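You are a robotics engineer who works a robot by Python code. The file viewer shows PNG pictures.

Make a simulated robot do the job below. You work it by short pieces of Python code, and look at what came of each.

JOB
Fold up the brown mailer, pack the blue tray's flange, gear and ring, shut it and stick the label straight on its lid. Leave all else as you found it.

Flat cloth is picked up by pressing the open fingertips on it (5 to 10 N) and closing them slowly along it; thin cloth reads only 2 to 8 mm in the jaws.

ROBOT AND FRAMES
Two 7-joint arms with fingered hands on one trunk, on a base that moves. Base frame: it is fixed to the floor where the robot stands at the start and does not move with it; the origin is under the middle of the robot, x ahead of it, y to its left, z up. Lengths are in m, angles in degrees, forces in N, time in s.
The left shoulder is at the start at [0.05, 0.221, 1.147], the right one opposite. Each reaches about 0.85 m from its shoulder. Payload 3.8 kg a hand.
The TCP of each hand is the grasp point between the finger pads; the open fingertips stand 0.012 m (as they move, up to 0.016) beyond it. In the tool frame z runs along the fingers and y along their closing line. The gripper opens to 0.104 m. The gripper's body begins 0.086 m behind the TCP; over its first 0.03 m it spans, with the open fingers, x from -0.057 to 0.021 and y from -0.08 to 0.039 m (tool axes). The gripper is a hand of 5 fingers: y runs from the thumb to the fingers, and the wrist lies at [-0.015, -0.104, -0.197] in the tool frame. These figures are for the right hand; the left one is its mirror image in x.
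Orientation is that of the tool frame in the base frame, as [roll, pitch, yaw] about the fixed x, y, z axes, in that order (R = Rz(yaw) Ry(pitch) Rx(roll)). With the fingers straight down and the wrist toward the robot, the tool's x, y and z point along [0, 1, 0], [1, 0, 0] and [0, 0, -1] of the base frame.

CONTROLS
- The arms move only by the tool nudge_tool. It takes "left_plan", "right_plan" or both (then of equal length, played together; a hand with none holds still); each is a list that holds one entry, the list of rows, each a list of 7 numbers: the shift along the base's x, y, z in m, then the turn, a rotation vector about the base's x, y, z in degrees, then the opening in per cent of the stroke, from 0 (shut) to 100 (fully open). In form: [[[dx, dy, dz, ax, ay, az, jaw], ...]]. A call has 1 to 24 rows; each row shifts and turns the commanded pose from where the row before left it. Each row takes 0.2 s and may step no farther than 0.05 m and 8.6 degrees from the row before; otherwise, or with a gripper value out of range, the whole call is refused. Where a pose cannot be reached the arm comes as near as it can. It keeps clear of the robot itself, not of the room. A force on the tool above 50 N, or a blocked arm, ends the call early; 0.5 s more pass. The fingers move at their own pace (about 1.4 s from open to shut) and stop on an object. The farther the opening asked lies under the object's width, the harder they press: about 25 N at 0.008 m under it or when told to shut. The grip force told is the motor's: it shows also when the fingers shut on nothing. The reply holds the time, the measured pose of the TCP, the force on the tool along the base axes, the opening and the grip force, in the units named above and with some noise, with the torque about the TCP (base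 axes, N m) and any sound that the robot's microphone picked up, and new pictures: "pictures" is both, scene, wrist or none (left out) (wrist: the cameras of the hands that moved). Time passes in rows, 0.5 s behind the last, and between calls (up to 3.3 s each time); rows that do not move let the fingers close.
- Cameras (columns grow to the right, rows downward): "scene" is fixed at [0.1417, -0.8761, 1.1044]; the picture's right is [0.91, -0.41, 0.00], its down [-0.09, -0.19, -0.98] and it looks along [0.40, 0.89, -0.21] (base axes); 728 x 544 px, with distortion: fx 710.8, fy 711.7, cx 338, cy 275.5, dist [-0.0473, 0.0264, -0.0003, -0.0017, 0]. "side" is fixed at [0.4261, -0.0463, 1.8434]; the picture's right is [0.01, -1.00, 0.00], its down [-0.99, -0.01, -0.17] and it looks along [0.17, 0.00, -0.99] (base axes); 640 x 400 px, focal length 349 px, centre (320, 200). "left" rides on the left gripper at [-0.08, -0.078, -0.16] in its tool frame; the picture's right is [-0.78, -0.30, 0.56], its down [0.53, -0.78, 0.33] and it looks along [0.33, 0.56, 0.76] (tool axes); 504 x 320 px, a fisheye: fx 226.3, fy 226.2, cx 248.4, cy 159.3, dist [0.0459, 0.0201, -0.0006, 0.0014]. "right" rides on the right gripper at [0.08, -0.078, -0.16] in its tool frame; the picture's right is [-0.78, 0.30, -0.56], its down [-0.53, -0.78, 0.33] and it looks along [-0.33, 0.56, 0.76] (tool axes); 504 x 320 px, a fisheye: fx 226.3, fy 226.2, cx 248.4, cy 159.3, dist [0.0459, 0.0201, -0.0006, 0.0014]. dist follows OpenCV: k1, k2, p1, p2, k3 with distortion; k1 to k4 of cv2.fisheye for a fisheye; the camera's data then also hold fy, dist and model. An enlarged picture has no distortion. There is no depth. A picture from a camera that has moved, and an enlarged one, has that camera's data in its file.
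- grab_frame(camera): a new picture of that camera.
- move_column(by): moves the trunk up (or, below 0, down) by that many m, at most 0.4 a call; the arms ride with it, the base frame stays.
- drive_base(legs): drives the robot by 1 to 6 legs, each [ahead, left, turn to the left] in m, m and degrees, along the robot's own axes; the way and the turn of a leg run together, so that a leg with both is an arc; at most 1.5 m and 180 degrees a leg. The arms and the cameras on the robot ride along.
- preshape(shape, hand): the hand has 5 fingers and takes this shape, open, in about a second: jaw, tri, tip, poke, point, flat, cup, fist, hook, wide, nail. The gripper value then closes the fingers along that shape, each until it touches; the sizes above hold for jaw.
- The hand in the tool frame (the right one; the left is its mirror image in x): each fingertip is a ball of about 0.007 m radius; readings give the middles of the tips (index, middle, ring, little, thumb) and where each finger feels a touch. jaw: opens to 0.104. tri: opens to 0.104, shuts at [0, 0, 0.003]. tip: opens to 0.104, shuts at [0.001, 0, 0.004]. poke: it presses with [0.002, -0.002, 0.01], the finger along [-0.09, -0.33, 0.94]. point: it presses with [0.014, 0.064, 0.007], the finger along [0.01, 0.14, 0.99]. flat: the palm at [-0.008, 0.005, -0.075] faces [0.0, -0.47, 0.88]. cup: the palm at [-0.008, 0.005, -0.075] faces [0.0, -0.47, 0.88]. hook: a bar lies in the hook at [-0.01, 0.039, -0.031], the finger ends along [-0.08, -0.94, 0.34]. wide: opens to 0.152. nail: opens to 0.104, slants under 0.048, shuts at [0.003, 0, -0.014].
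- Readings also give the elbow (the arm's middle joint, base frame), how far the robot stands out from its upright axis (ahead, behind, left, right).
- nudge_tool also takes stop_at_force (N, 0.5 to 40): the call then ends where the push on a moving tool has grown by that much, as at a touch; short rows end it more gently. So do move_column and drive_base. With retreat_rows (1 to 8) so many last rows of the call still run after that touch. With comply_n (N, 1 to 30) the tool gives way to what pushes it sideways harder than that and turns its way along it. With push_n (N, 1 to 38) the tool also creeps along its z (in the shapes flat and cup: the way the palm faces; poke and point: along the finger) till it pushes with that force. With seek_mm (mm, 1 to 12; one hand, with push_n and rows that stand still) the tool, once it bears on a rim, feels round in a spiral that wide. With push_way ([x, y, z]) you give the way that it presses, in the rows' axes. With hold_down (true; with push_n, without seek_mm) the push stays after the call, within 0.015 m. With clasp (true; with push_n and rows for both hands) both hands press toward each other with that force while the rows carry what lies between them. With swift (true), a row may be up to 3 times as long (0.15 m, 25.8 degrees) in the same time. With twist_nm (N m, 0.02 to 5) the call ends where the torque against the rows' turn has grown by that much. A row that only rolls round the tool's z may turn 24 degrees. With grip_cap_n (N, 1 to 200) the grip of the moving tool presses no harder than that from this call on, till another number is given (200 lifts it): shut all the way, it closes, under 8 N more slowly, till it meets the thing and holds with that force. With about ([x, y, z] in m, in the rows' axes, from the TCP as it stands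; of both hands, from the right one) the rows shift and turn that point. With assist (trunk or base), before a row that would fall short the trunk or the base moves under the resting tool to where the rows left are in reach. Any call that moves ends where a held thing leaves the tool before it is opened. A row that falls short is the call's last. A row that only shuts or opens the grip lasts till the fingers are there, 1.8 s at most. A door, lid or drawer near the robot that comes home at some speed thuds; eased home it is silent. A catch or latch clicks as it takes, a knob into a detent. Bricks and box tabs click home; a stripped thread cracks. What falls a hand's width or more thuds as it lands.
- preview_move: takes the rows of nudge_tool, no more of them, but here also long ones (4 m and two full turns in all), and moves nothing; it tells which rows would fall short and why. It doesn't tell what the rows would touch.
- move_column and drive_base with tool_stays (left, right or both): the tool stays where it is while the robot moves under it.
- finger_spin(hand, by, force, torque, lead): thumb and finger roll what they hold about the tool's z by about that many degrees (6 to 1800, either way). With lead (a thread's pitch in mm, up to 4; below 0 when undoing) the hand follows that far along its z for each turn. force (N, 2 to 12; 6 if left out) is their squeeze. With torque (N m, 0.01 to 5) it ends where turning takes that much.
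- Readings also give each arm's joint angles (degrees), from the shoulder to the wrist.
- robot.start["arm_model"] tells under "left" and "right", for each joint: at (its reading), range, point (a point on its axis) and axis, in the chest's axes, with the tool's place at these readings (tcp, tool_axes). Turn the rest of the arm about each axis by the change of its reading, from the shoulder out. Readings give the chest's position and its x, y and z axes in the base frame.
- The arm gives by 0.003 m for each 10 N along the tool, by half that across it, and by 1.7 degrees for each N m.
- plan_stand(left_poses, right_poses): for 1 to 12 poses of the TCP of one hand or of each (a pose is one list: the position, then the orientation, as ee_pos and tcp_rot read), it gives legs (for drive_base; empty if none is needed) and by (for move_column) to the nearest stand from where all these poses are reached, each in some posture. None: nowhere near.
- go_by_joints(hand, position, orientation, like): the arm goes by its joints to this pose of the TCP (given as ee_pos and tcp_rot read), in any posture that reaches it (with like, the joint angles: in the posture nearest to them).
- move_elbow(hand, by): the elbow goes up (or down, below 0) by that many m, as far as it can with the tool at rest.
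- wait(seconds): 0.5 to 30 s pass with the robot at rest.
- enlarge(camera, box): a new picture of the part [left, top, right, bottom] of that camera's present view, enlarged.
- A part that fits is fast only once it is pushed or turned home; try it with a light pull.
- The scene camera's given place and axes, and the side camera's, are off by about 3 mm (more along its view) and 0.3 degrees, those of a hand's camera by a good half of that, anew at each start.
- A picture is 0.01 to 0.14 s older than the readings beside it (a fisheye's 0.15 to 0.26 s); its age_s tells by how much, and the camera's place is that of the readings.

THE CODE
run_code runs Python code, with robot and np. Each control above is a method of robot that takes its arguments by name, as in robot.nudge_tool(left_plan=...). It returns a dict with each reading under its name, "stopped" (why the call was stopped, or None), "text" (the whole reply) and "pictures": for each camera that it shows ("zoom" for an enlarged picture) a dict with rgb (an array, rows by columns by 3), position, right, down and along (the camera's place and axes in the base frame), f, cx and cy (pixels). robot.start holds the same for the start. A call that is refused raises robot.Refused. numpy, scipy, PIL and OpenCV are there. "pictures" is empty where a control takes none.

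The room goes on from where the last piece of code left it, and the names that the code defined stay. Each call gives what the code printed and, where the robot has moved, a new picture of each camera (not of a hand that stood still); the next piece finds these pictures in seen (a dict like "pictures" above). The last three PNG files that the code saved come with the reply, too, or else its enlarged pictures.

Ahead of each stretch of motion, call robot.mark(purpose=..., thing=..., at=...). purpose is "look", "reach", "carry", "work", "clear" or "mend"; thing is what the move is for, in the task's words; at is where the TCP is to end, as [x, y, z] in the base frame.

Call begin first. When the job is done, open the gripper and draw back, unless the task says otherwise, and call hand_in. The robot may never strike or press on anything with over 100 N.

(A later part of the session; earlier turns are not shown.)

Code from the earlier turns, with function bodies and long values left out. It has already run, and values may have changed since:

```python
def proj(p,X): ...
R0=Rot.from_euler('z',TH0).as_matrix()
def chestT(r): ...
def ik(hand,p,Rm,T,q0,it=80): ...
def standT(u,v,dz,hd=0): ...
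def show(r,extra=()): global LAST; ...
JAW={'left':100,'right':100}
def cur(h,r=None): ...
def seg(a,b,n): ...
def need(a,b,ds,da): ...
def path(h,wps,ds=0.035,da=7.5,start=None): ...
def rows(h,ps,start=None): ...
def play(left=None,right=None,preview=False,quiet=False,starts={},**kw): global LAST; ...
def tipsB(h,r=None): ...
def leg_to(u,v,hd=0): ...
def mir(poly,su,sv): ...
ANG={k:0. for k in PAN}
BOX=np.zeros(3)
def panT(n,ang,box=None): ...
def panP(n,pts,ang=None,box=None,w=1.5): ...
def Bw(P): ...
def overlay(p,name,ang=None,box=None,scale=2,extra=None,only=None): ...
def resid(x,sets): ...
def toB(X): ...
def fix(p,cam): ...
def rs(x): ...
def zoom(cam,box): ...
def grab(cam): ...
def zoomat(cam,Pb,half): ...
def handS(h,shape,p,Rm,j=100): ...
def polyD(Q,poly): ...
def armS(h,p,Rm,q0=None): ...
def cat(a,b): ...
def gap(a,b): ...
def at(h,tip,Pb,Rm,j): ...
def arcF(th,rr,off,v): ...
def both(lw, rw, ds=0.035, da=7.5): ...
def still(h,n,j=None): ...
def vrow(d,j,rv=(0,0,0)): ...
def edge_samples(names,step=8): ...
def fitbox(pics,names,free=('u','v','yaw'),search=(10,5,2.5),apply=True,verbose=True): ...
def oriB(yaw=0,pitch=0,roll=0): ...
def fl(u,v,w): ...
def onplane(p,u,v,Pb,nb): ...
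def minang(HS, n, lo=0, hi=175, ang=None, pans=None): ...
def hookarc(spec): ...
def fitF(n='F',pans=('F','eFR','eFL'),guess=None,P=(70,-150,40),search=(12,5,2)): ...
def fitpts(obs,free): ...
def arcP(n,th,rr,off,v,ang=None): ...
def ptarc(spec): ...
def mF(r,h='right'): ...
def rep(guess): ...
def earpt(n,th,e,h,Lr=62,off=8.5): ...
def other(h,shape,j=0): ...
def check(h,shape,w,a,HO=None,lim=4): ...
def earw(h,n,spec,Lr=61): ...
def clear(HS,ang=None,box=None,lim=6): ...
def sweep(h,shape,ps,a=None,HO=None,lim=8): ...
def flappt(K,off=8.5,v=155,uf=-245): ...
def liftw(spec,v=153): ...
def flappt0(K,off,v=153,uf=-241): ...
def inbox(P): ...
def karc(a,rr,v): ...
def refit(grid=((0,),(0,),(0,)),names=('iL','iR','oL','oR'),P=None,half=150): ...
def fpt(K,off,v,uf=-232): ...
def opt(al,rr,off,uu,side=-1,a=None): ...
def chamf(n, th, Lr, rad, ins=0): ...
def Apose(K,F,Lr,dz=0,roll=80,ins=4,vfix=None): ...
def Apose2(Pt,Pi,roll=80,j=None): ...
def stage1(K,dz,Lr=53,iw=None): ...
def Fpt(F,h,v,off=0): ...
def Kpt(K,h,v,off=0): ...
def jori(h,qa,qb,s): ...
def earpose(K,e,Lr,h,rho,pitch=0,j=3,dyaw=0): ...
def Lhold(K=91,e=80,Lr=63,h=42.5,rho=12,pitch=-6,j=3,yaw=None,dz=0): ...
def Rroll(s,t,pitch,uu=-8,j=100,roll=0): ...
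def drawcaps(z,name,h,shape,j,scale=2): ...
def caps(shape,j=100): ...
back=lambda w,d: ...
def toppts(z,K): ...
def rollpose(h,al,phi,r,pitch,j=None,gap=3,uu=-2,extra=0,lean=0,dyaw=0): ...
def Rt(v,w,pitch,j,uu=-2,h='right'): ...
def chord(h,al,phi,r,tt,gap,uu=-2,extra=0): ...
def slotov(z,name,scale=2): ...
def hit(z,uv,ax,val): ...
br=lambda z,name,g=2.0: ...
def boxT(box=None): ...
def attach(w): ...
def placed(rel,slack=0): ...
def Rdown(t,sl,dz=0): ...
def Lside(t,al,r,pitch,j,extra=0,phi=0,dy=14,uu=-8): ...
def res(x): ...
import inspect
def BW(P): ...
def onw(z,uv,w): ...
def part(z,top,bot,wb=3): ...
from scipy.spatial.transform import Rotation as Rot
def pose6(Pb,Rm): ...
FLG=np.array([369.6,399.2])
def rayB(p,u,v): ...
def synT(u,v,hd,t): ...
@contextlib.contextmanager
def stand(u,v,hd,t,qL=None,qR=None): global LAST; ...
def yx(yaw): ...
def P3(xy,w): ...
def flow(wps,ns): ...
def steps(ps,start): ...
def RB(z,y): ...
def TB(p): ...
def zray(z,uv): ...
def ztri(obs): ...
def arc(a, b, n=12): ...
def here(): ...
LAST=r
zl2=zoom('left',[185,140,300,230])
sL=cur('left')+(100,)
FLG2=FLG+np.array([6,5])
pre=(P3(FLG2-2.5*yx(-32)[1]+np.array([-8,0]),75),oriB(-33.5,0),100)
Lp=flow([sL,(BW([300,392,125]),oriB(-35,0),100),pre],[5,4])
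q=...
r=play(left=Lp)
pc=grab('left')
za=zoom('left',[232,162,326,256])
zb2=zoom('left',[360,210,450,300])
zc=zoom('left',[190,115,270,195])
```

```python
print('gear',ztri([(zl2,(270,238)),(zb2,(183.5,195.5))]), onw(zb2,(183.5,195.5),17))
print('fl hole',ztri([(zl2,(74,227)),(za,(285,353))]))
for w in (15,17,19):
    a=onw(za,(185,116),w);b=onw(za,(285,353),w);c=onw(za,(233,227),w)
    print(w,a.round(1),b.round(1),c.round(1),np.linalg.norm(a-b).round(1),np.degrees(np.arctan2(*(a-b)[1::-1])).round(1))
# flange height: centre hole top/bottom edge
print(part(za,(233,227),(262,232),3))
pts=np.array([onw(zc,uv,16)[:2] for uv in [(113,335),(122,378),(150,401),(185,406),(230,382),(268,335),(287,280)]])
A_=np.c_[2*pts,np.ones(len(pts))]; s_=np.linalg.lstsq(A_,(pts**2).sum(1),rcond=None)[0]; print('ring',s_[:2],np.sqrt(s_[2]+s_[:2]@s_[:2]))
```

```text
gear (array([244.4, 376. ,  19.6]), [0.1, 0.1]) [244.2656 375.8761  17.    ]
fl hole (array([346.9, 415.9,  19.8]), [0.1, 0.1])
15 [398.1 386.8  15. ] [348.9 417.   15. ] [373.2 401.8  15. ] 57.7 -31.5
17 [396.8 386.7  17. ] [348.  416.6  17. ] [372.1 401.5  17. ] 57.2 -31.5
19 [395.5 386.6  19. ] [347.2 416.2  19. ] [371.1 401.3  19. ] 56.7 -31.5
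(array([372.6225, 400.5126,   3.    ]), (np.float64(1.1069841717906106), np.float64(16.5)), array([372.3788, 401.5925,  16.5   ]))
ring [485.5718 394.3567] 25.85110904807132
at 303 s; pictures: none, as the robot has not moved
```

```python
FLG=np.array([371.0,401.2]); GEAR=np.array([244.3,376.0]); RING=np.array([483.5,394.0])
def sph(shape,j,h='left'):
    Ps=[];Rs=[]
    for nm,a,b,rr in caps(shape,j):
        a=np.array(a,float);b=np.array(b,float);n=max(1,int(np.linalg.norm(b-a)/8))
        for s in np.linspace(0,1,n+1): Ps.append(a+(b-a)*s);Rs.append(rr)
    Ps=np.array(Ps); 
    if h=='left': Ps[:,0]*=-1
    return Ps,np.array(Rs)
SP={'F':sph('jaw',90),'G':sph('jaw',60),'R':sph('tip',22)}
def Rloc(yaw,pitch=0): return Rot.from_euler('z',-1.55,degrees=True).as_matrix()@R0.T@oriB(yaw,pitch)
def rectD(P,lo,hi): return np.linalg.norm(np.maximum(0,np.maximum(np.array(lo)-P,P-np.array(hi))),axis=1)
def boxD(P):
    return np.min([rectD(P,(76,-122,0),(80,122,79)),rectD(P,(-84,-122,0),(-77,122,79)),rectD(P,(-78,113.5,0),(78,123,80)),rectD(P,(-78,-123,0),(78,-113.5,80)),
      rectD(P,(-90,-111,79),(-80,111,300)),rectD(P,(-90,-178,85),(-76,178,222))],axis=0)
def segD(P,a,b):
    t=np.clip(((P-a)@(b-a))/max(1e-9,(b-a)@(b-a)),0,1); return np.linalg.norm(P-(a+t[...,None]*(b-a)),axis=-1)
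def geom(k,c,yaw):
    y,x=yx(yaw); c=np.array(c)
    if k=='F': return (c-22*y,c+22*y,20),c-2.5*x,0
    if k=='G': return (c,c,26),c-4*x,0
    return (c,c,26),c-20.5*y,-8
def score(v,verbose=False):
    placed_=[];out=[]
    for i,k in enumerate('FGR'):
        c=v[3*i:3*i+2];yaw=v[3*i+2]; g,tcp,pit=geom(k,c,yaw)
        P=np.array([*tcp,17.])+SP[k][0]@Rloc(yaw,pit).T
        s=[(boxD(P)-SP[k][1]).min()]
        e=np.array([g[0],g[1]]); s+=[76-e[:,0].max()-g[2]-10,113.5-np.abs(e[:,1]).max()-g[2]-7,e[:,0].min()-g[2]+76]
        for a,b,rr in placed_:
            dh=np.maximum(0,segD(P[:,:2],a,b)-rr); dz=np.maximum(0,P[:,2]-17); s.append((np.hypot(dh,dz)-SP[k][1]).min())
            s.append(segD(np.linspace(g[0],g[1],5),a,b).min()-rr-g[2]+2)
        placed_.append(g); out.append(np.round(s,1))
    if verbose: print(out)
    return min(min(o) for o in out)
from scipy.optimize import differential_evolution
bd=[(-45,45),(-80,80),(-140,-100)]*3
for sd in (1,2,3):
    res=differential_evolution(lambda v:-score(v),bd,seed=sd,maxiter=60,popsize=12,tol=1e-3,polish=False); print(res.x.round(0),-res.fun); score(res.x,True)
```

```text
[  -5.   53. -140.   26.  -31. -117.  -37.  -36. -126.] 13.2
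[array([16.6, 33.8, 19.7, 34.6]), array([16.4, 13.5, 49.3, 76.5, 38.1, 40.6]), array([19.5, 76.8, 44.5, 13.2, 13.9, 32. , 14.9, 13.5])]
[  25.  -29. -108.   -6.   55. -139.  -36.  -26. -133.] 13.6
[array([13.6, 14.5, 36. , 74.1]), array([15.7, 46.4, 25.5, 43.6, 19. , 30. ]), array([25.6, 76.2, 54.2, 13.8, 13.9, 15.1, 16.3, 36.5])]
[  24.  -27. -108.   -8.   56. -137.  -36.  -23. -132.] 13.9
[array([14.4, 15. , 38.7, 73.1]), array([14. , 48.1, 24.7, 41.9, 18. , 29.2]), array([25.5, 76.1, 57.2, 13.9, 14.2, 14.2, 14. , 33.9])]
at 303 s; pictures: none, as the robot has not moved
```

```python
LAY={'F':((22,-30),-110),'G':((-8,55),-136),'R':((-37,-28),-130)}
print(score(np.array([22,-30,-110,-8,55,-136,-37,-28,-130.]),True))
def RY(yaw,pitch=0): return oriB(yaw-1.55,pitch)   # yaw in frame B
sL=cur('left')+(100,)
tF=FLG-2.5*yx(-31.5)[1]
Lp=flow([sL,(P3(tF,50),RY(-31.5),100),(P3(tF,25),RY(-31.5),100)],[2,2])
robot.mark(purpose="reach",thing="flange",at=[float(x) for x in P3(tF,19)])
r=play(left=Lp,quiet=True)
r=robot.nudge_tool(left_plan=[[[0,0,-0.003,0,0,0,100]]*5],stop_at_force=2.0,pictures='wrist'); LAST=r; show(r)
```

```text
[array([12.3, 16.5, 35.8, 70.5]), array([14.3, 48. , 25.5, 42. , 16.6, 30.5]), array([24.3, 77. , 52.5, 13. , 14.6, 12.1, 16.3, 37.9])]
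12.1
t 305.5 stopped: stopped in row 5 (left hand): the force on the tool changed by as much as was asked; the commanded pose now lies on the row's line, as far along as the tool got
  left B [372.3 398.1  17.3] F [-0.7 -1.   2. ] w 0.0998 g 0.1 jaw q [-13.  53.  51.  60.  60. -59. -25.]
     idx [418.6 362.6  13.7] thumb [322.  428.8  15. ]
  right B [-541.9 -233.8  193.1] F [-0.4  0.1 -0.4] w 0.031 g 0.0 jaw q [ 39.  79. -29.  99. 117. -70. -18.]
     idx [-519.6 -237.4  192.6] thumb [-562.8 -221.8  190.3]
  * left_touch [None, [0.0098, 0.0618, 0.0112], None, None, None]
  * left joints allow a turn about the tool's z of [30.0, -110.0]
  * stopped in row 5 (left hand) the force on the tool changed by as much as was asked; the commanded pose now lies on the row's line, as far along as the tool got
at 305 s; pictures: scene, left, side
```

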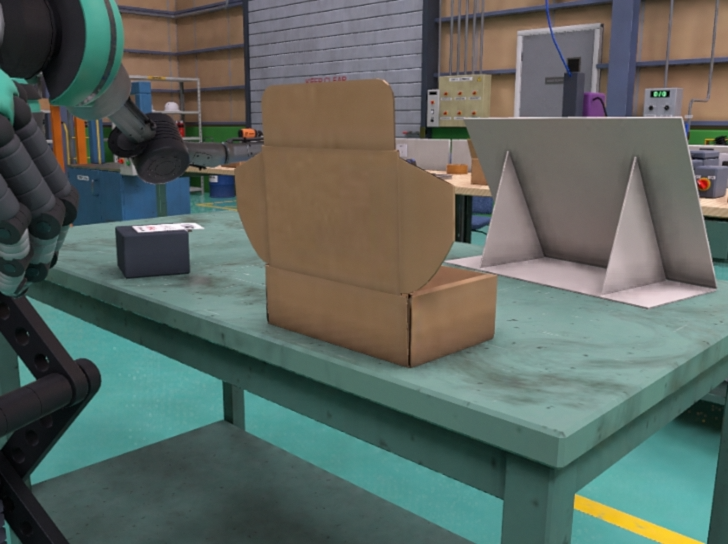

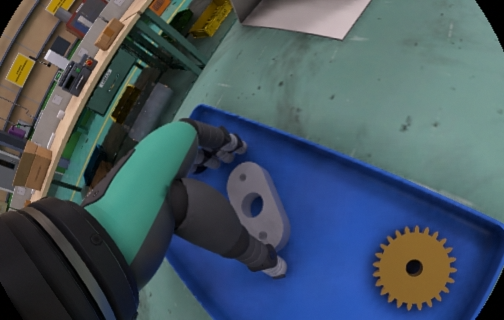

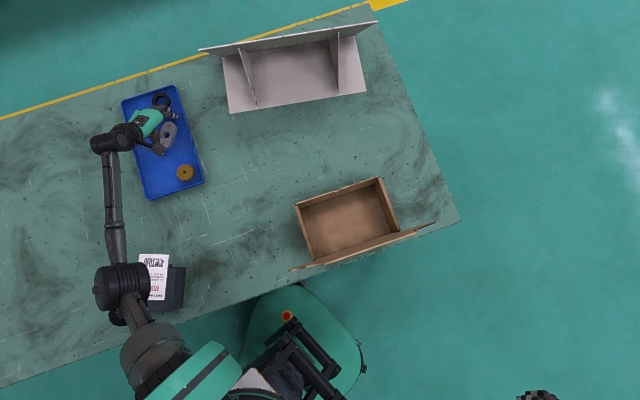

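```python
r=robot.nudge_tool(left_plan=[[[-0.001,0.0005,0.002,0,0,0,92],[0,0,0,0,0,0,70],[0,0,0,0,0,0,70]]],grip_cap_n=15); LAST=r; JAW['left']=70; show(r); print(r['left_fingertips'])
z=zoom('left',[200,120,320,290])
```

```text
t 307.3 stopped: None
  left B [370.6 399.7  19.2] F [0.4 0.5 0.2] w 0.0855 g 15.0 jaw q [-14.  52.  52.  61.  60. -60. -24.]
     idx [407.2 370.9  14.9] thumb [332.1 422.9  14.2]
  right B [-541.7 -233.7  193.2] F [-0.3 -0.1  0.2] w 0.031 g 0.0 jaw q [ 39.  79. -29.  99. 117. -70. -18.]
     idx [-519.4 -237.4  192.7] thumb [-562.6 -221.7  190.4]
  * left_mean force [0.0, 0.1, 0.06]
  * left_touch [[-0.0054, 0.0437, 0.0033], [0.0092, 0.0414, 0.0035], None, None, [-0.0006, -0.0397, 0.0006]]
  * right_mean force [0.03, 0.12, 0.02]
  * left joints allow a turn about the tool's z of [30.0, -120.0]
[[-0.0054, 0.0462, 0.0043], [0.0114, 0.0458, 0.0037], [0.028, 0.0439, 0.0007], [0.043, 0.0463, -0.0139], [-0.0002, -0.045, 0.005]]
at 307 s; pictures: scene, left, side, 629_zoom.png
```

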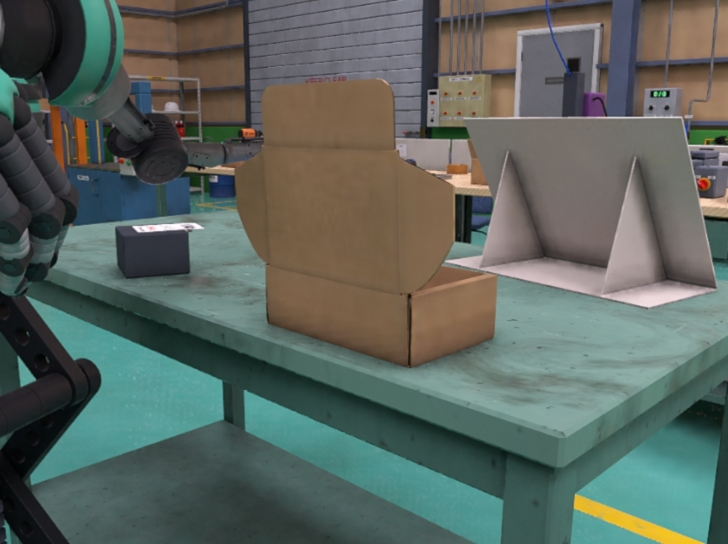

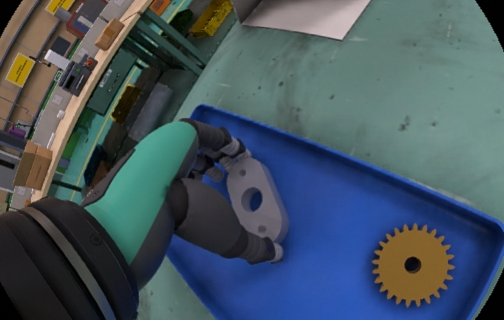

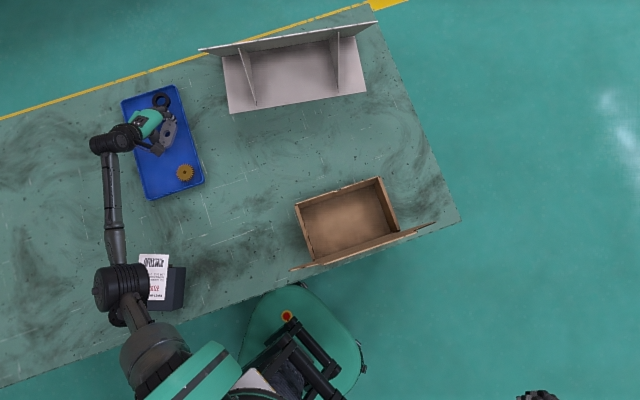

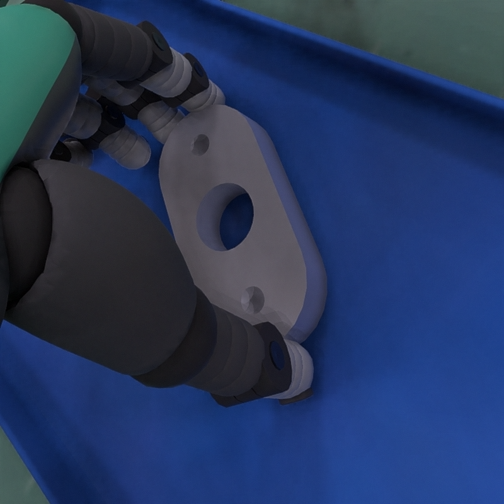

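```python
def placeP(k,w):
    c,yaw=LAY[k]; g,tcp,pit=geom(k,c,yaw); return BW(fl(tcp[0],tcp[1],w))
def placeR(k,pit=0): return RY(LAY[k][1]+BOX[2],pit)
def elbs(ps,h='left'):
    q=np.array(LAST[h+'_joint angles']); out=[]
    for i,p in enumerate(ps):
        o=ik(h,p[0],p[1],chestT(LAST),q); dq=np.abs(o[0]-q).max(); q=o[0]
        if i%3==2 or i==len(ps)-1: print(i,q.round(0),'dq',round(dq),'err',round(o[1]*1000,1),'elb',TB(o[3][3]).round(0))
sL=cur('left')+(70,); p0=TB(sL[0])
pp=TB(placeP('F',0))
Lp=flow([sL,(BW(p0+[0,0,12]),sL[1],70),(BW(p0+[-8,-8,60]),RY(-35),70),(BW([210,220,125]),RY(-72),70),(BW([pp[0]+22,pp[1]+45,122]),placeR('F'),70),(placeP('F',95),placeR('F'),70),(placeP('F',24),placeR('F'),70)],[2,2,7,8,3,4])
print(steps(Lp,sL),len(Lp)); sweep('left','jaw',[(p[0],p[1],84) for p in Lp[2:]],ANG,lim=25); elbs(Lp)
print(robot.preview_move(left_plan=[rows('left',Lp[:24])])['text'][:400])
```

```text
(np.float64(42.9), np.float64(5.3)) 26
rows 24 near {'tray:fin': (22.4, 0), 'tray:th': (24.0, 0), 'iR:fin': (14.6, 23), 'eFR:fin': (18.5, 22), 'sR:fin': (16.1, 23), 'oR:fin': (21.1, 23), 'floor:fin': (9.7, 23), 'floor:th': (11.3, 23), 'F:palm': (23.5, 23), 'table:fin': (12.7, 23), 'table:th': (14.3, 23)} gap (999,) ikerr 0 q [ 27.  47. -24.  96.  67. -64. -26.]
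2 [-16.  54.  55.  65.  61. -64. -23.] dq 3 err 0.0 elb [-36. 514. 224.]
5 [-19.  54.  59.  75.  66. -73. -28.] dq 5 err 0.0 elb [-40. 522. 227.]
8 [-20.  50.  55.  93.  70. -79. -27.] dq 6 err 0.0 elb [-51. 525. 214.]
11 [-18.  52.  45. 104.  74. -79. -25.] dq 4 err 0.0 elb [-45. 516. 213.]
14 [-10.  58.  26. 112.  76. -74. -20.] dq 8 err 0.1 elb [-18. 490. 229.]
17 [ 18.  62.  -7. 109.  78. -71. -19.] dq 11 err 0.0 elb [ 13. 427. 242.]
20 [ 32.  51. -21. 102.  71. -73. -21.] dq 3 err 0.0 elb [  4. 364. 217.]
23 [ 30.  49. -23.  99.  68. -69. -23.] dq 2 err 0.0 elb [ -5. 363. 203.]
25 [ 27.  47. -24.  96.  67. -64. -26.] dq 2 err 0.0 elb [-13. 365. 192.]
every row is in reach
left fingertips at the last pose, as now bent (base frame): [[0.563, -0.187, 0.909], [0.58, -0.186, 0.909], [0.597, -0.184, 0.913], [0.612, -0.186, 0.928], [0.569, -0.095, 0.908]]
at 307 s; pictures: scene, side
```

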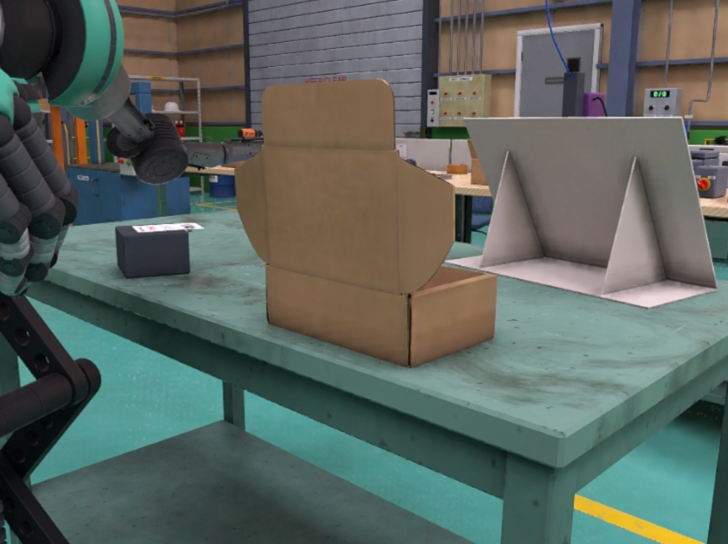

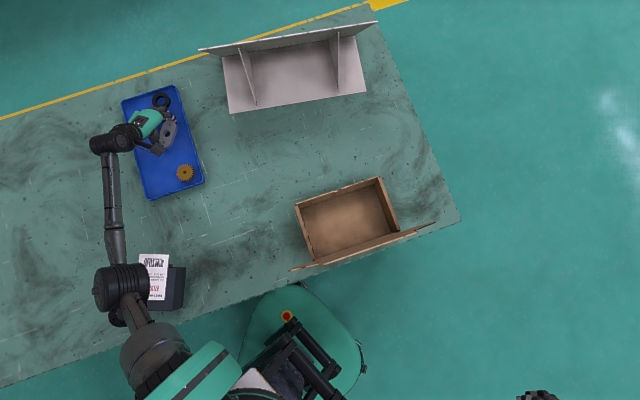

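```python
robot.mark(purpose="carry",thing="flange",at=[float(x) for x in placeP('F',17)])
r=play(left=Lp[:22]); print(TB(r['left_elbow']))
pc=grab('left'); overlay(pc,'ov.png',2)
```

```text
t 312.2 stopped: None
  left B [ -6.2 -52.2  93.1] F [-0.7  0.3 -3. ] w 0.0826 g 15.5 jaw q [ 31.  48. -20. 101.  69. -73. -22.]
     idx [-26.6 -94.5  88.2] thumb [ 8.2 -8.8 88.2]
  right B [-541.6 -234.   193.1] F [0.1 0.1 0.1] w 0.031 g 0.1 jaw q [ 39.  79. -29.  99. 117. -70. -18.]
     idx [-519.3 -237.7  192.6] thumb [-562.5 -222.   190.3]
  * left_touch [[-0.0063, 0.0416, 0.0048], [0.0081, 0.0405, 0.0043], None, None, [0.0012, -0.041, 0.0022]]
  * left joints allow a turn about the tool's z of [150.0, -100.0]
[ -4.3173 357.6203 207.4   ]
Traceback (most recent call last):
  File "code167", line 3, in <module>
    pc=grab('left'); overlay(pc,'ov.png',2)
                     ~~~~~~~^^^^^^^^^^^^^^^
  File "code14", line 34, in overlay
    Q=panP(n,PAN[n][3],ang,box,w=3);Q=np.vstack([np.linspace(Q[i],Q[(i+1)%len(Q)],8) for i in range(len(Q))])
  File "code14", line 27, in panP
    T=panT(n,ang or ANG,box);pts=np.atleast_2d(np.array(pts,float))
  File "code14", line 24, in panT
    Rm=_rv([ax[0],ax[1],0],np.radians(ang[n]));h=np.array([hp[0],hp[1],1.5]);T=np.eye(4);T[:3,:3]=Rm;T[:3,3]=h-Rm@h
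                                      ~~~^^^
TypeError: 'int' object is not subscriptable
at 312 s; pictures: scene, left, side
```

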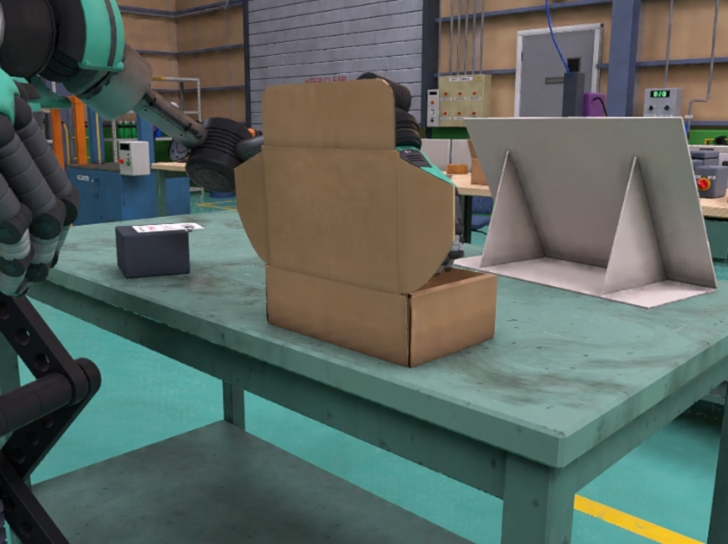

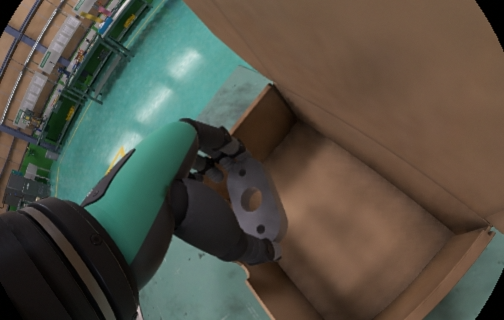

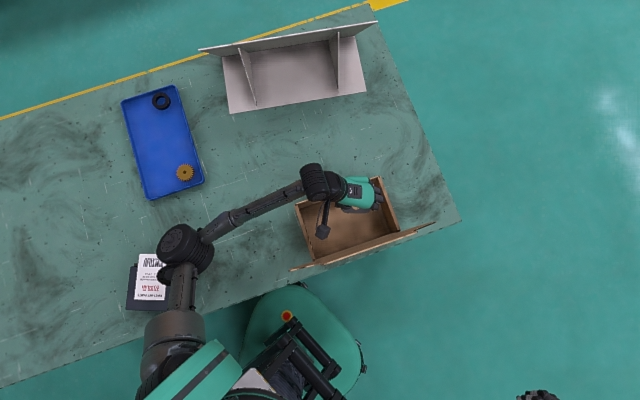

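```python
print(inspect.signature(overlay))
for uv in [(272,85),(491,229)]:
    o,d=rayB(pc,*uv); X=o+d*((79-o[2])/d[2]); print(uv,np.round(inbox(X),1))
o,d=rayB(pc,297,120); X=o+d*((3-o[2])/d[2]); print('floor corner',np.round(inbox(X),1))
o,d=rayB(pc,455,232); X=o+d*((3-o[2])/d[2]); print('floor corner',np.round(inbox(X),1))
```

```text
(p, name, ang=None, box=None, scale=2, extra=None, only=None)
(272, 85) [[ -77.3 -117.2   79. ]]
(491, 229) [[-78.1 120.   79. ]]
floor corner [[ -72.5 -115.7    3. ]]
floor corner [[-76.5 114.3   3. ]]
at 312 s; pictures: none, as the robot has not moved
```

```python
sL=cur('left')+(70,)
Lp=flow([sL,(placeP('F',50),placeR('F'),70),(placeP('F',23),placeR('F'),70)],[2,2])
r=play(left=Lp,quiet=True)
r=robot.nudge_tool(left_plan=[[[0,0,-0.003,0,0,0,70]]*4],stop_at_force=2.5); LAST=r; show(r)
```

```text
t 314.9 stopped: stopped in row 4 (left hand): the force on the tool changed by as much as was asked; the commanded pose now lies on the row's line, as far along as the tool got
  left B [ -7.9 -53.9  18.3] F [ 0.6 -0.5 -0.4] w 0.0824 g 14.9 jaw q [ 26.  45. -23.  96.  65. -65. -27.]
     idx [-28.2 -96.3  13. ] thumb [  6.5 -10.5  13.8]
  right B [-541.7 -234.   193. ] F [-0.4 -0.4 -0.1] w 0.031 g 0.1 jaw q [ 39.  79. -29.  99. 117. -70. -18.]
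     idx [-519.4 -237.6  192.5] thumb [-562.6 -221.9  190.2]
  * left_touch [[-0.0059, 0.0422, 0.005], [0.0096, 0.0406, 0.0041], None, None, [0.001, -0.0415, 0.0028]]
  * left joints allow a turn about the tool's z of [150.0, -230.0]
  * stopped in row 4 (left hand) the force on the tool changed by as much as was asked; the commanded pose now lies on the row's line, as far along as the tool got
at 315 s; pictures: scene, left, side
```

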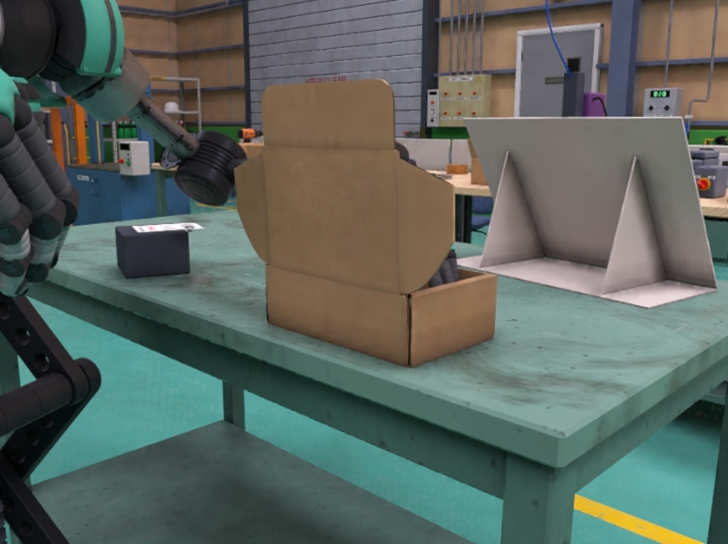

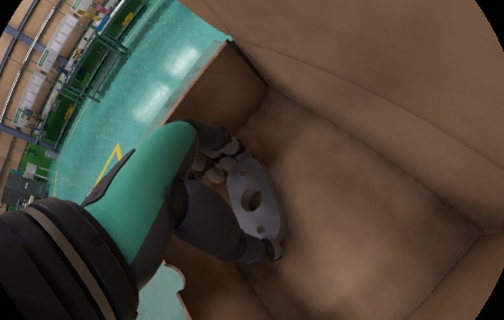

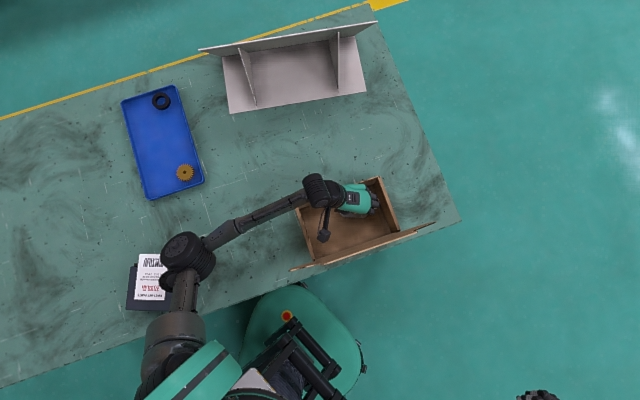

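```python
sL=cur('left')+(70,); p0=TB(sL[0])
gy=-48; tG=GEAR-4*yx(gy)[1]
Lp=[(sL[0],sL[1],88),(sL[0],sL[1],88)]+flow([(sL[0],sL[1],88),(BW(p0+[0,0,22]),sL[1],88),(BW(p0+[0,3,85]),sL[1],86),(BW([25,10,122]),RY(-104),80),(BW([160,250,110]),RY(-66),66),(P3(tG+np.array([-2,-4]),62),RY(gy),62),(P3(tG,50),RY(gy),62)],[2,2,3,7,5,1])
print(steps(Lp,sL),len(Lp)); sweep('left','jaw',Lp[3:]+[(P3(tG,21),RY(gy),62)],ANG,lim=45); elbs(Lp+[(P3(tG,21),RY(gy),62)])
```

```text
(np.float64(43.7), np.float64(5.4)) 22
rows 20 near {'floor:fin': (25.8, 0), 'floor:th': (27.8, 0), 'F:fin': (28.3, 0), 'F:palm': (37.1, 0), 'F:th': (31.9, 0), 'lid:cam': (26.1, 0), 'tuck:cam': (27.4, 1), 'fL:cam': (32.9, 0), 'eFR:fin': (15.4, 0), 'eKR:fin': (31.4, 0), 'oR:fin': (18.6, 0), 'sR:fin': (14.3, 0), 'iR:fin': (12.1, 0), 'table:fin': (9.7, 19), 'table:th': (11.3, 19), 'eFL:th': (37.7, 6), 'oL:th': (35.4, 6), 'sL:th': (32.7, 6), 'iL:th': (33.8, 6), 'tray:fin': (-7.3, 19), 'tray:th': (-7.7, 19)} gap (999,) ikerr 0 q [-33.  35.  60.  95.  66. -65. -28.]
2 [ 27.  45. -23.  96.  66. -66. -26.] dq 1 err 0.1 elb [-17. 363. 188.]
5 [ 32.  48. -20. 101.  69. -75. -21.] dq 3 err 0.0 elb [ -1. 357. 210.]
8 [ 19.  60.  -8. 109.  76. -72. -19.] dq 7 err 0.0 elb [ 10. 422. 236.]
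11 [-21.  60.  31. 118.  76. -69. -14.] dq 13 err 0.2 elb [-23. 514. 245.]
14 [-32.  45.  53. 117.  72. -75. -18.] dq 5 err 0.0 elb [-87. 557. 211.]
17 [-35.  39.  62. 109.  70. -75. -23.] dq 4 err 0.0 elb [-113.  570.  203.]
20 [-35.  37.  64.  99.  67. -70. -24.] dq 2 err 0.0 elb [-122.  571.  197.]
22 [-33.  35.  60.  95.  66. -65. -28.] dq 3 err 0.0 elb [-128.  566.  188.]
at 315 s; pictures: none, as the robot has not moved
```

```python
robot.mark(purpose="clear",thing="flange",at=[float(x) for x in Lp[5][0]])
r=play(left=Lp[:6],quiet=True)
robot.mark(purpose="reach",thing="gear",at=[float(x) for x in P3(tG,21)])
r=play(left=Lp[6:],starts={'left':Lp[5]}); print(TB(r['left_elbow']))
pc=grab('left'); c=np.ravel(proj(pc,BW([*GEAR,19.7]))); z=zoom('left',[int(c[0]-55),int(c[1]-55),int(c[0]+55),int(c[1]+55)])
```

```text
t 320.8 stopped: None
  left B [242.3 374.2  51.1] F [-1.  -0.1  0. ] w 0.0642 g 0.1 jaw q [-32.  35.  64.  98.  66. -70. -27.]
     idx [264.2 340.9  47.7] thumb [215.5 403.7  47.7]
  right B [-541.7 -233.8  193.2] F [-0.2 -0.5 -1. ] w 0.031 g 0.0 jaw q [ 39.  79. -29.  99. 117. -70. -18.]
     idx [-519.4 -237.5  192.7] thumb [-562.6 -221.8  190.4]
  * left joints allow a turn about the tool's z of [150.0, -240.0]
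[-122.296   561.4962  186.2   ]
at 321 s; pictures: scene, left, side, 642_zoom.png
```

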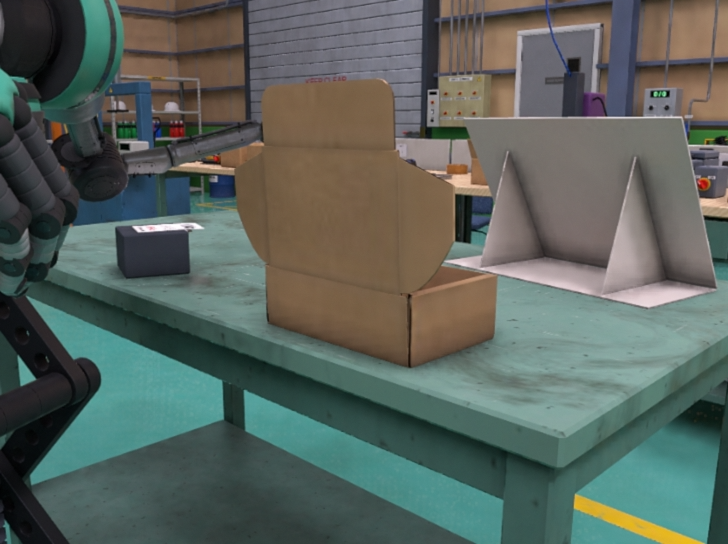

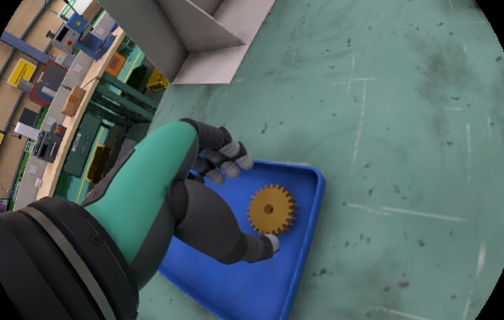

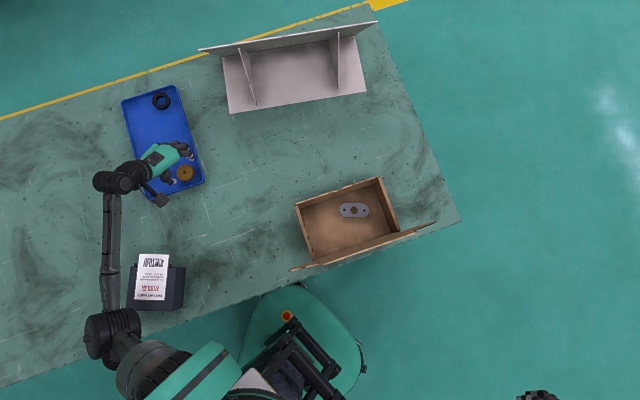

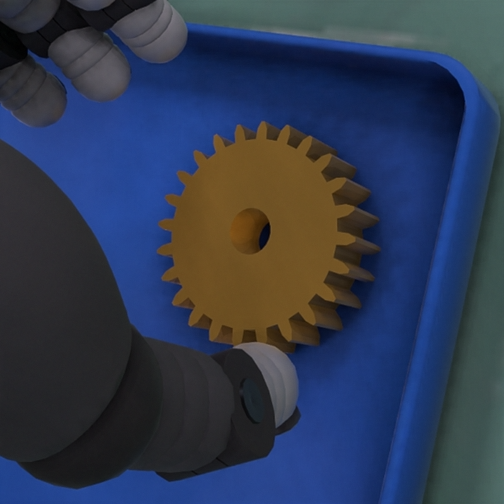

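```python
print(onw(z,(250,231),19.7))
for w in (20,24,28): print(w,[onw(z,uv,w)[:2].round(1).tolist() for uv in [(200,33),(320,47),(430,62),(464,120),(430,280)]])
print('floor edge',[onw(z,uv,6)[:2].round(1).tolist() for uv in [(220,66),(400,92)]])
print(ztri([(z,(452,72)),(zl2,(392,168))]))
```

```text
[243.8068 374.8277  19.7   ]
20 [[274.2, 331.1], [239.5, 329.6], [212.5, 328.9], [202.1, 340.0], [200.8, 373.2]]
24 [[271.2, 332.0], [237.2, 330.6], [210.8, 329.9], [200.6, 340.8], [199.3, 373.3]]
28 [[268.2, 333.0], [234.9, 331.6], [209.1, 330.9], [199.1, 341.5], [197.9, 373.4]]
floor edge [[275.0, 335.8], [223.7, 333.8]]
(array([203.4, 332.8,  29.1]), [0.3, 0.3])
at 321 s; pictures: none, as the robot has not moved
```

```python
GEAR=np.array([243.9,375.2]); gy=-41; tG=GEAR-2.5*yx(gy)[1]
sL=cur('left')+(62,)
Lp=flow([sL,(P3(tG,38),RY(gy),57),(P3(tG,19.6),RY(gy),57)],[2,2])
r=play(left=Lp); 
```

```text
t 321.9 stopped: None
  left B [240.7 371.1  18.9] F [-0.7  1.3  0.3] w 0.0594 g 0.0 jaw q [-31.  32.  60.  98.  58. -66. -20.]
     idx [264.8 342.2  15.3] thumb [213.5 395.6  15.1]
  right B [-541.6 -233.9  193.1] F [ 0.5 -0.2  0.8] w 0.031 g 0.0 jaw q [ 39.  79. -29.  99. 117. -70. -18.]
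     idx [-519.3 -237.5  192.6] thumb [-562.5 -221.9  190.3]
  * left_touch [[-0.0108, 0.0458, -0.0063], None, None, None, None]
  * left joints allow a turn about the tool's z of [150.0, -230.0]
at 322 s; pictures: scene, left, side
```

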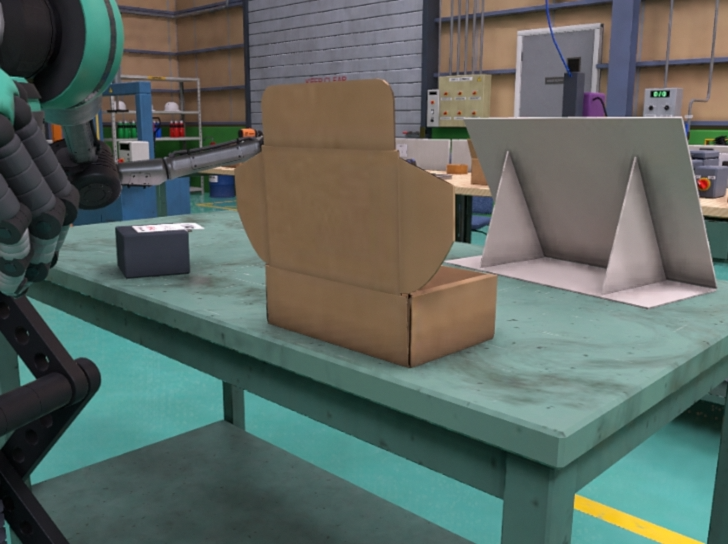

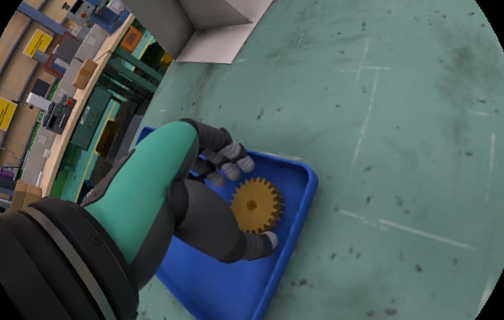

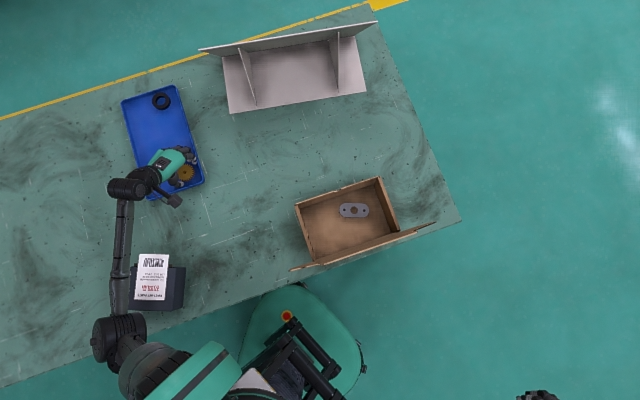

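```python
d=R0@np.array([0.0014,0.0018,0.0004])
r=robot.nudge_tool(left_plan=[[[*map(float,d),0,0,0,52],[0,0,0,0,0,0,38],[0,0,0,0,0,0,38]]],grip_cap_n=15); LAST=r; JAW['left']=38; show(r); print(r['left_fingertips'])
z=zoom('left',[195,135,310,275])
sL=cur('left')+(38,); p0=TB(sL[0]); pp=TB(placeP('G',0))
Lp=flow([sL,(BW(p0+[0,0,14]),sL[1],38),(BW(p0+[-6,-8,60]),RY(-46),38),(BW([130,215,122]),RY(-92),38),(BW([pp[0]+16,pp[1]+20,120]),placeR('G'),38),(placeP('G',90),placeR('G'),38),(placeP('G',23),placeR('G'),38)],[2,2,6,7,2,4])
print(steps(Lp,sL),len(Lp)); sweep('left','jaw',[(p[0],p[1],56) for p in Lp[2:]],ANG,lim=25); elbs(Lp)
```

```text
t 322.8 stopped: None
  left B [242.6 374.1  18.6] F [0.8 0.6 0.4] w 0.0458 g 15.3 jaw q [-31.  32.  60.  98.  58. -65. -20.]
     idx [262.  348.5  14.6] thumb [223.  391.6  16.4]
  right B [-541.6 -233.9  193.1] F [ 0.  -0.2 -0.6] w 0.031 g 0.0 jaw q [ 39.  79. -29.  99. 117. -70. -18.]
     idx [-519.3 -237.5  192.6] thumb [-562.5 -221.9  190.3]
  * left_mean force [-0.03, 0.13, -0.04]
  * left_touch [[-0.0058, 0.0265, 0.0042], [0.0096, 0.0262, 0.0031], None, None, [0.0008, -0.0214, 0.0021]]
  * right_mean force [0.37, -0.39, -0.07]
  * left joints allow a turn about the tool's z of [150.0, -230.0]
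[[-0.0066, 0.0314, 0.004], [0.0107, 0.0318, 0.0031], [0.0271, 0.0259, -0.0002], [0.0431, 0.028, -0.0132], [0.0004, -0.0263, 0.0022]]
(np.float64(38.4), np.float64(7.7)) 23
rows 21 near {'tray:fin': (23.0, 0), 'tray:th': (24.5, 0), 'iL:th': (14.7, 20), 'sL:th': (16.4, 20), 'eFL:th': (18.8, 20), 'oL:th': (21.2, 20), 'floor:fin': (8.7, 20), 'floor:th': (10.3, 20), 'K:fin': (24.5, 20), 'table:fin': (11.7, 20), 'table:th': (13.3, 20)} gap (999,) ikerr 0 q [ 17.  60. -22. 105.  88. -67. -52.]
2 [-32.  35.  63. 100.  62. -70. -20.] dq 3 err 0.0 elb [-129.  563.  185.]
5 [-33.  40.  65. 104.  73. -78. -30.] dq 4 err 0.0 elb [-108.  564.  200.]
8 [-30.  46.  56. 110.  81. -82. -36.] dq 4 err 0.0 elb [-80. 551. 210.]
11 [-24.  54.  41. 114.  87. -80. -40.] dq 6 err 0.0 elb [-45. 529. 227.]
14 [ -9.  68.  15. 115.  95. -72. -42.] dq 11 err 0.0 elb [  5. 486. 269.]
17 [ 21.  65. -16. 111.  95. -74. -46.] dq 4 err 0.0 elb [ 20. 429. 259.]
20 [ 18.  62. -20. 108.  90. -70. -49.] dq 1 err 0.0 elb [ 11. 425. 238.]
22 [ 17.  59. -22. 105.  88. -67. -52.] dq 2 err 0.0 elb [  4. 424. 227.]
at 323 s; pictures: scene, left, side, 647_zoom.png
```

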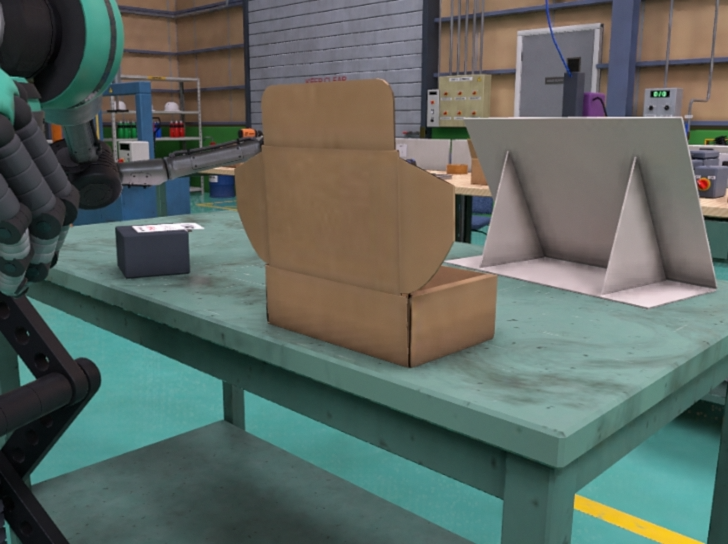

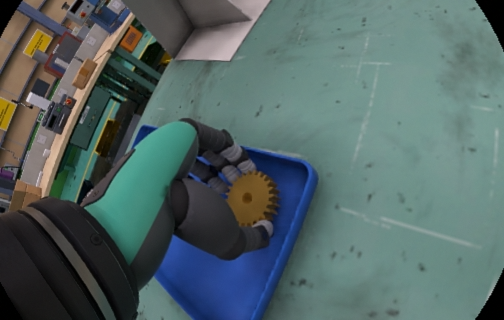

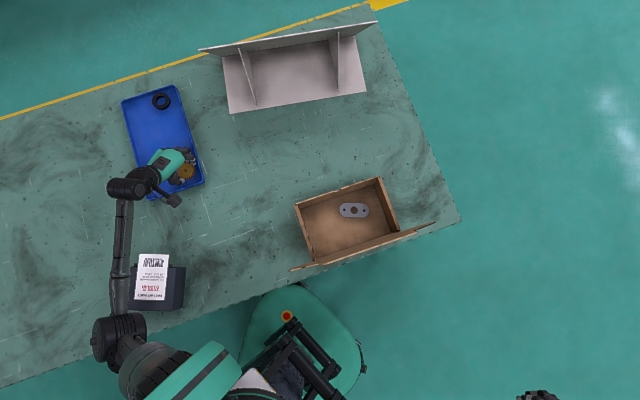

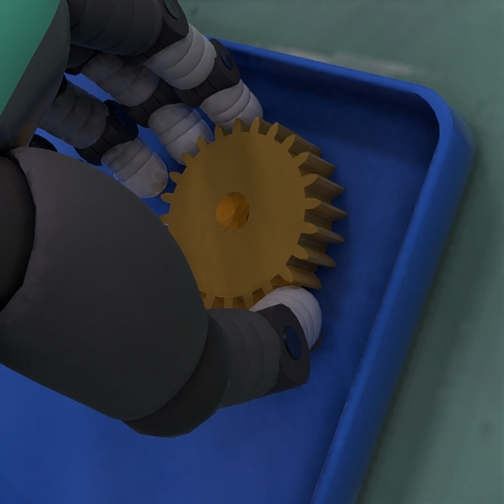

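```python
robot.mark(purpose="carry",thing="gear",at=[float(x) for x in placeP('G',17)])
r=play(left=Lp)
if r['stopped'] is None and r['left_grip_width']>0.042:
    r=robot.nudge_tool(left_plan=[[[0,0,-0.003,0,0,0,38]]*4],stop_at_force=2.0); LAST=r; show(r)
```

```text
t 327.9 stopped: None
  left B [-39.3  32.6  22.4] F [ 0.   0.1 -2.6] w 0.0442 g 14.5 jaw q [ 16.  58. -20. 105.  86. -69. -52.]
     idx [-65.9  14.8  18.3] thumb [-21.1  53.3  19.8]
  right B [-541.6 -234.1  193. ] F [-0.2 -0.5 -0.1] w 0.031 g 0.0 jaw q [ 38.  79. -30.  99. 117. -70. -18.]
     idx [-519.3 -237.8  192.5] thumb [-562.5 -222.1  190.2]
  * left_touch [[-0.0046, 0.0259, 0.004], [0.0112, 0.0274, 0.004], None, None, [0.0004, -0.0218, 0.0026]]
  * left joints allow a turn about the tool's z of [150.0, -170.0]
t 329.2 stopped: stopped in row 4 (left hand): the force on the tool changed by as much as was asked; the commanded pose now lies on the row's line, as far along as the tool got
  left B [-39.9  31.4  17.4] F [ 0.5 -0.9 -1.3] w 0.0444 g 14.3 jaw q [ 15.  57. -20. 104.  86. -68. -53.]
     idx [-65.   14.3  13.2] thumb [-21.5  52.6  15.5]
  right B [-541.5 -234.2  192.9] F [-0.1  0.  -0.7] w 0.031 g 0.0 jaw q [ 38.  79. -30.  99. 117. -70. -18.]
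     idx [-519.2 -237.9  192.4] thumb [-562.4 -222.2  190.1]
  * left_touch [[-0.0052, 0.0259, 0.0038], [0.0099, 0.0266, 0.0035], None, None, [0.0005, -0.0225, 0.0033]]
  * left joints allow a turn about the tool's z of [150.0, -170.0]
  * stopped in row 4 (left hand) the force on the tool changed by as much as was asked; the commanded pose now lies on the row's line, as far along as the tool got
at 329 s; pictures: scene, left, side
```

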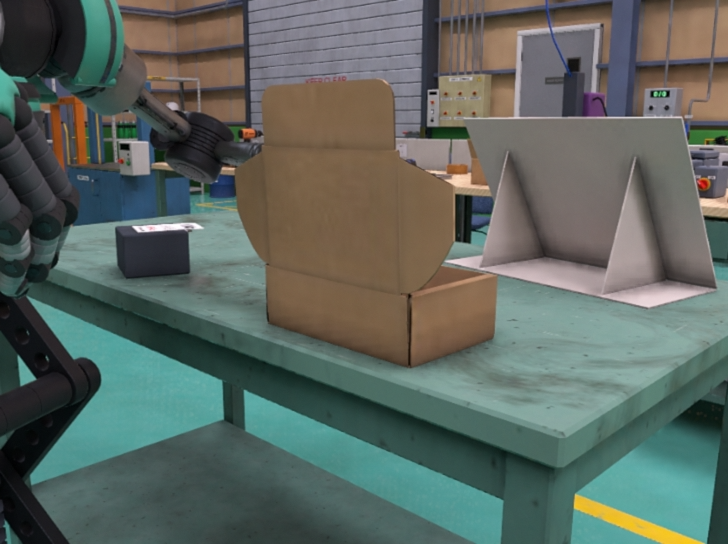

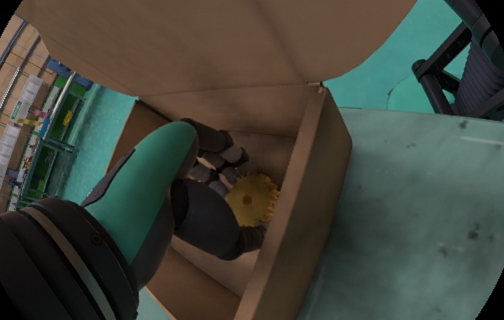

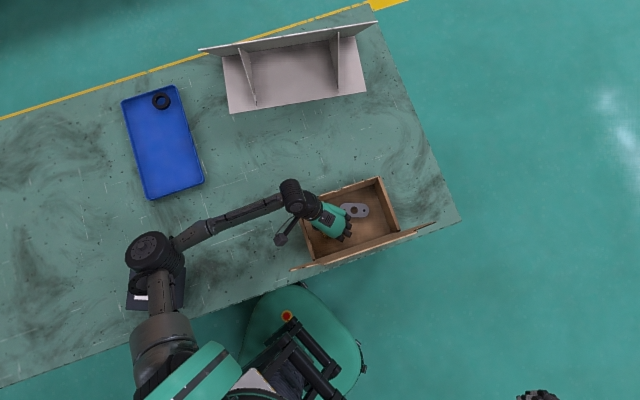

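```python
sL=cur('left')+(38,); p0=TB(sL[0])
ry=-6; tR=RING-20.5*yx(ry)[0]
Lp=[(sL[0],sL[1],55),(sL[0],sL[1],55)]+flow([(sL[0],sL[1],55),(BW(p0+[0,0,22]),sL[1],55),(BW(p0+[2,0,85]),sL[1],55),(BW([5,75,124]),RY(-122),55),(BW([200,265,125]),RY(-62),60),(P3(tR+np.array([-12,0]),100),RY(ry),70)],[2,2,3,8,8])
print(steps(Lp,sL),len(Lp)); sweep('left','jaw',Lp[3:],ANG,lim=35); elbs(Lp)
T=chestT(LAST); print(TB(T[:3,:3]@np.array([0.0397,0.2211,0])+T[:3,3]))
h_=here()
for t in (0.07,0.01,-0.01):
    T=synT(*h_,t); o=ik('left',P3(tR,16.5),RY(ry),T,np.array([-18,53,58,69,58,-67,-21.])); print(t,o[0].round(0),round(o[1]*1000,1),TB(o[3][3]).round(0))
```

```text
(np.float64(37.3), np.float64(7.5)) 25
rows 22 near {'floor:fin': (25.0, 0), 'floor:th': (26.8, 0), 'K:fin': (25.8, 0), 'lid:fin': (26.0, 0), 'eFL:th': (26.0, 0), 'eKL:th': (33.7, 0), 'oL:th': (25.1, 0), 'sL:th': (19.9, 0), 'iL:th': (18.9, 0), 'table:fin': (28.0, 0), 'table:th': (29.8, 0), 'sL:fin': (34.6, 7)} gap (999,) ikerr 0 q [ -2.  78.  16.  43.  68. -51.  11.]
2 [ 16.  58. -19. 105.  87. -69. -52.] dq 1 err 0.1 elb [  0. 422. 219.]
5 [ 21.  61. -16. 110.  91. -76. -45.] dq 3 err 0.0 elb [ 14. 418. 243.]
8 [ -5.  74.   9. 115.  99. -66. -40.] dq 15 err 0.0 elb [ 17. 479. 296.]
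11 [-28.  58.  40. 118.  86. -73. -30.] dq 7 err 0.1 elb [-35. 532. 246.]
14 [-34.  48.  55. 114.  78. -76. -24.] dq 4 err 0.0 elb [-74. 557. 224.]
17 [-34.  48.  61. 105.  70. -74. -15.] dq 4 err 0.0 elb [-77. 560. 225.]
20 [-30.  54.  60.  88.  61. -69.  -4.] dq 6 err 0.0 elb [-51. 546. 240.]
23 [-20.  69.  44.  59.  59. -58.   8.] dq 12 err 0.0 elb [  1. 507. 286.]
24 [ -2.  78.  16.  43.  68. -51.  11.] dq 28 err 0.1 elb [ 24. 476. 319.]
[-243.5464  369.9755  373.7647]
0.07 [ 45.  64.   7.  11.  43. -42. -11.] 3.9 [ 37. 395. 297.]
0.01 [ 19.  71.  18.  34.  54. -53.   1.] 0.1 [ 32. 438. 230.]
-0.01 [ 12.  73.  23.  39.  57. -55.   3.] 0.0 [ 32. 446. 216.]
at 329 s; pictures: none, as the robot has not moved
```

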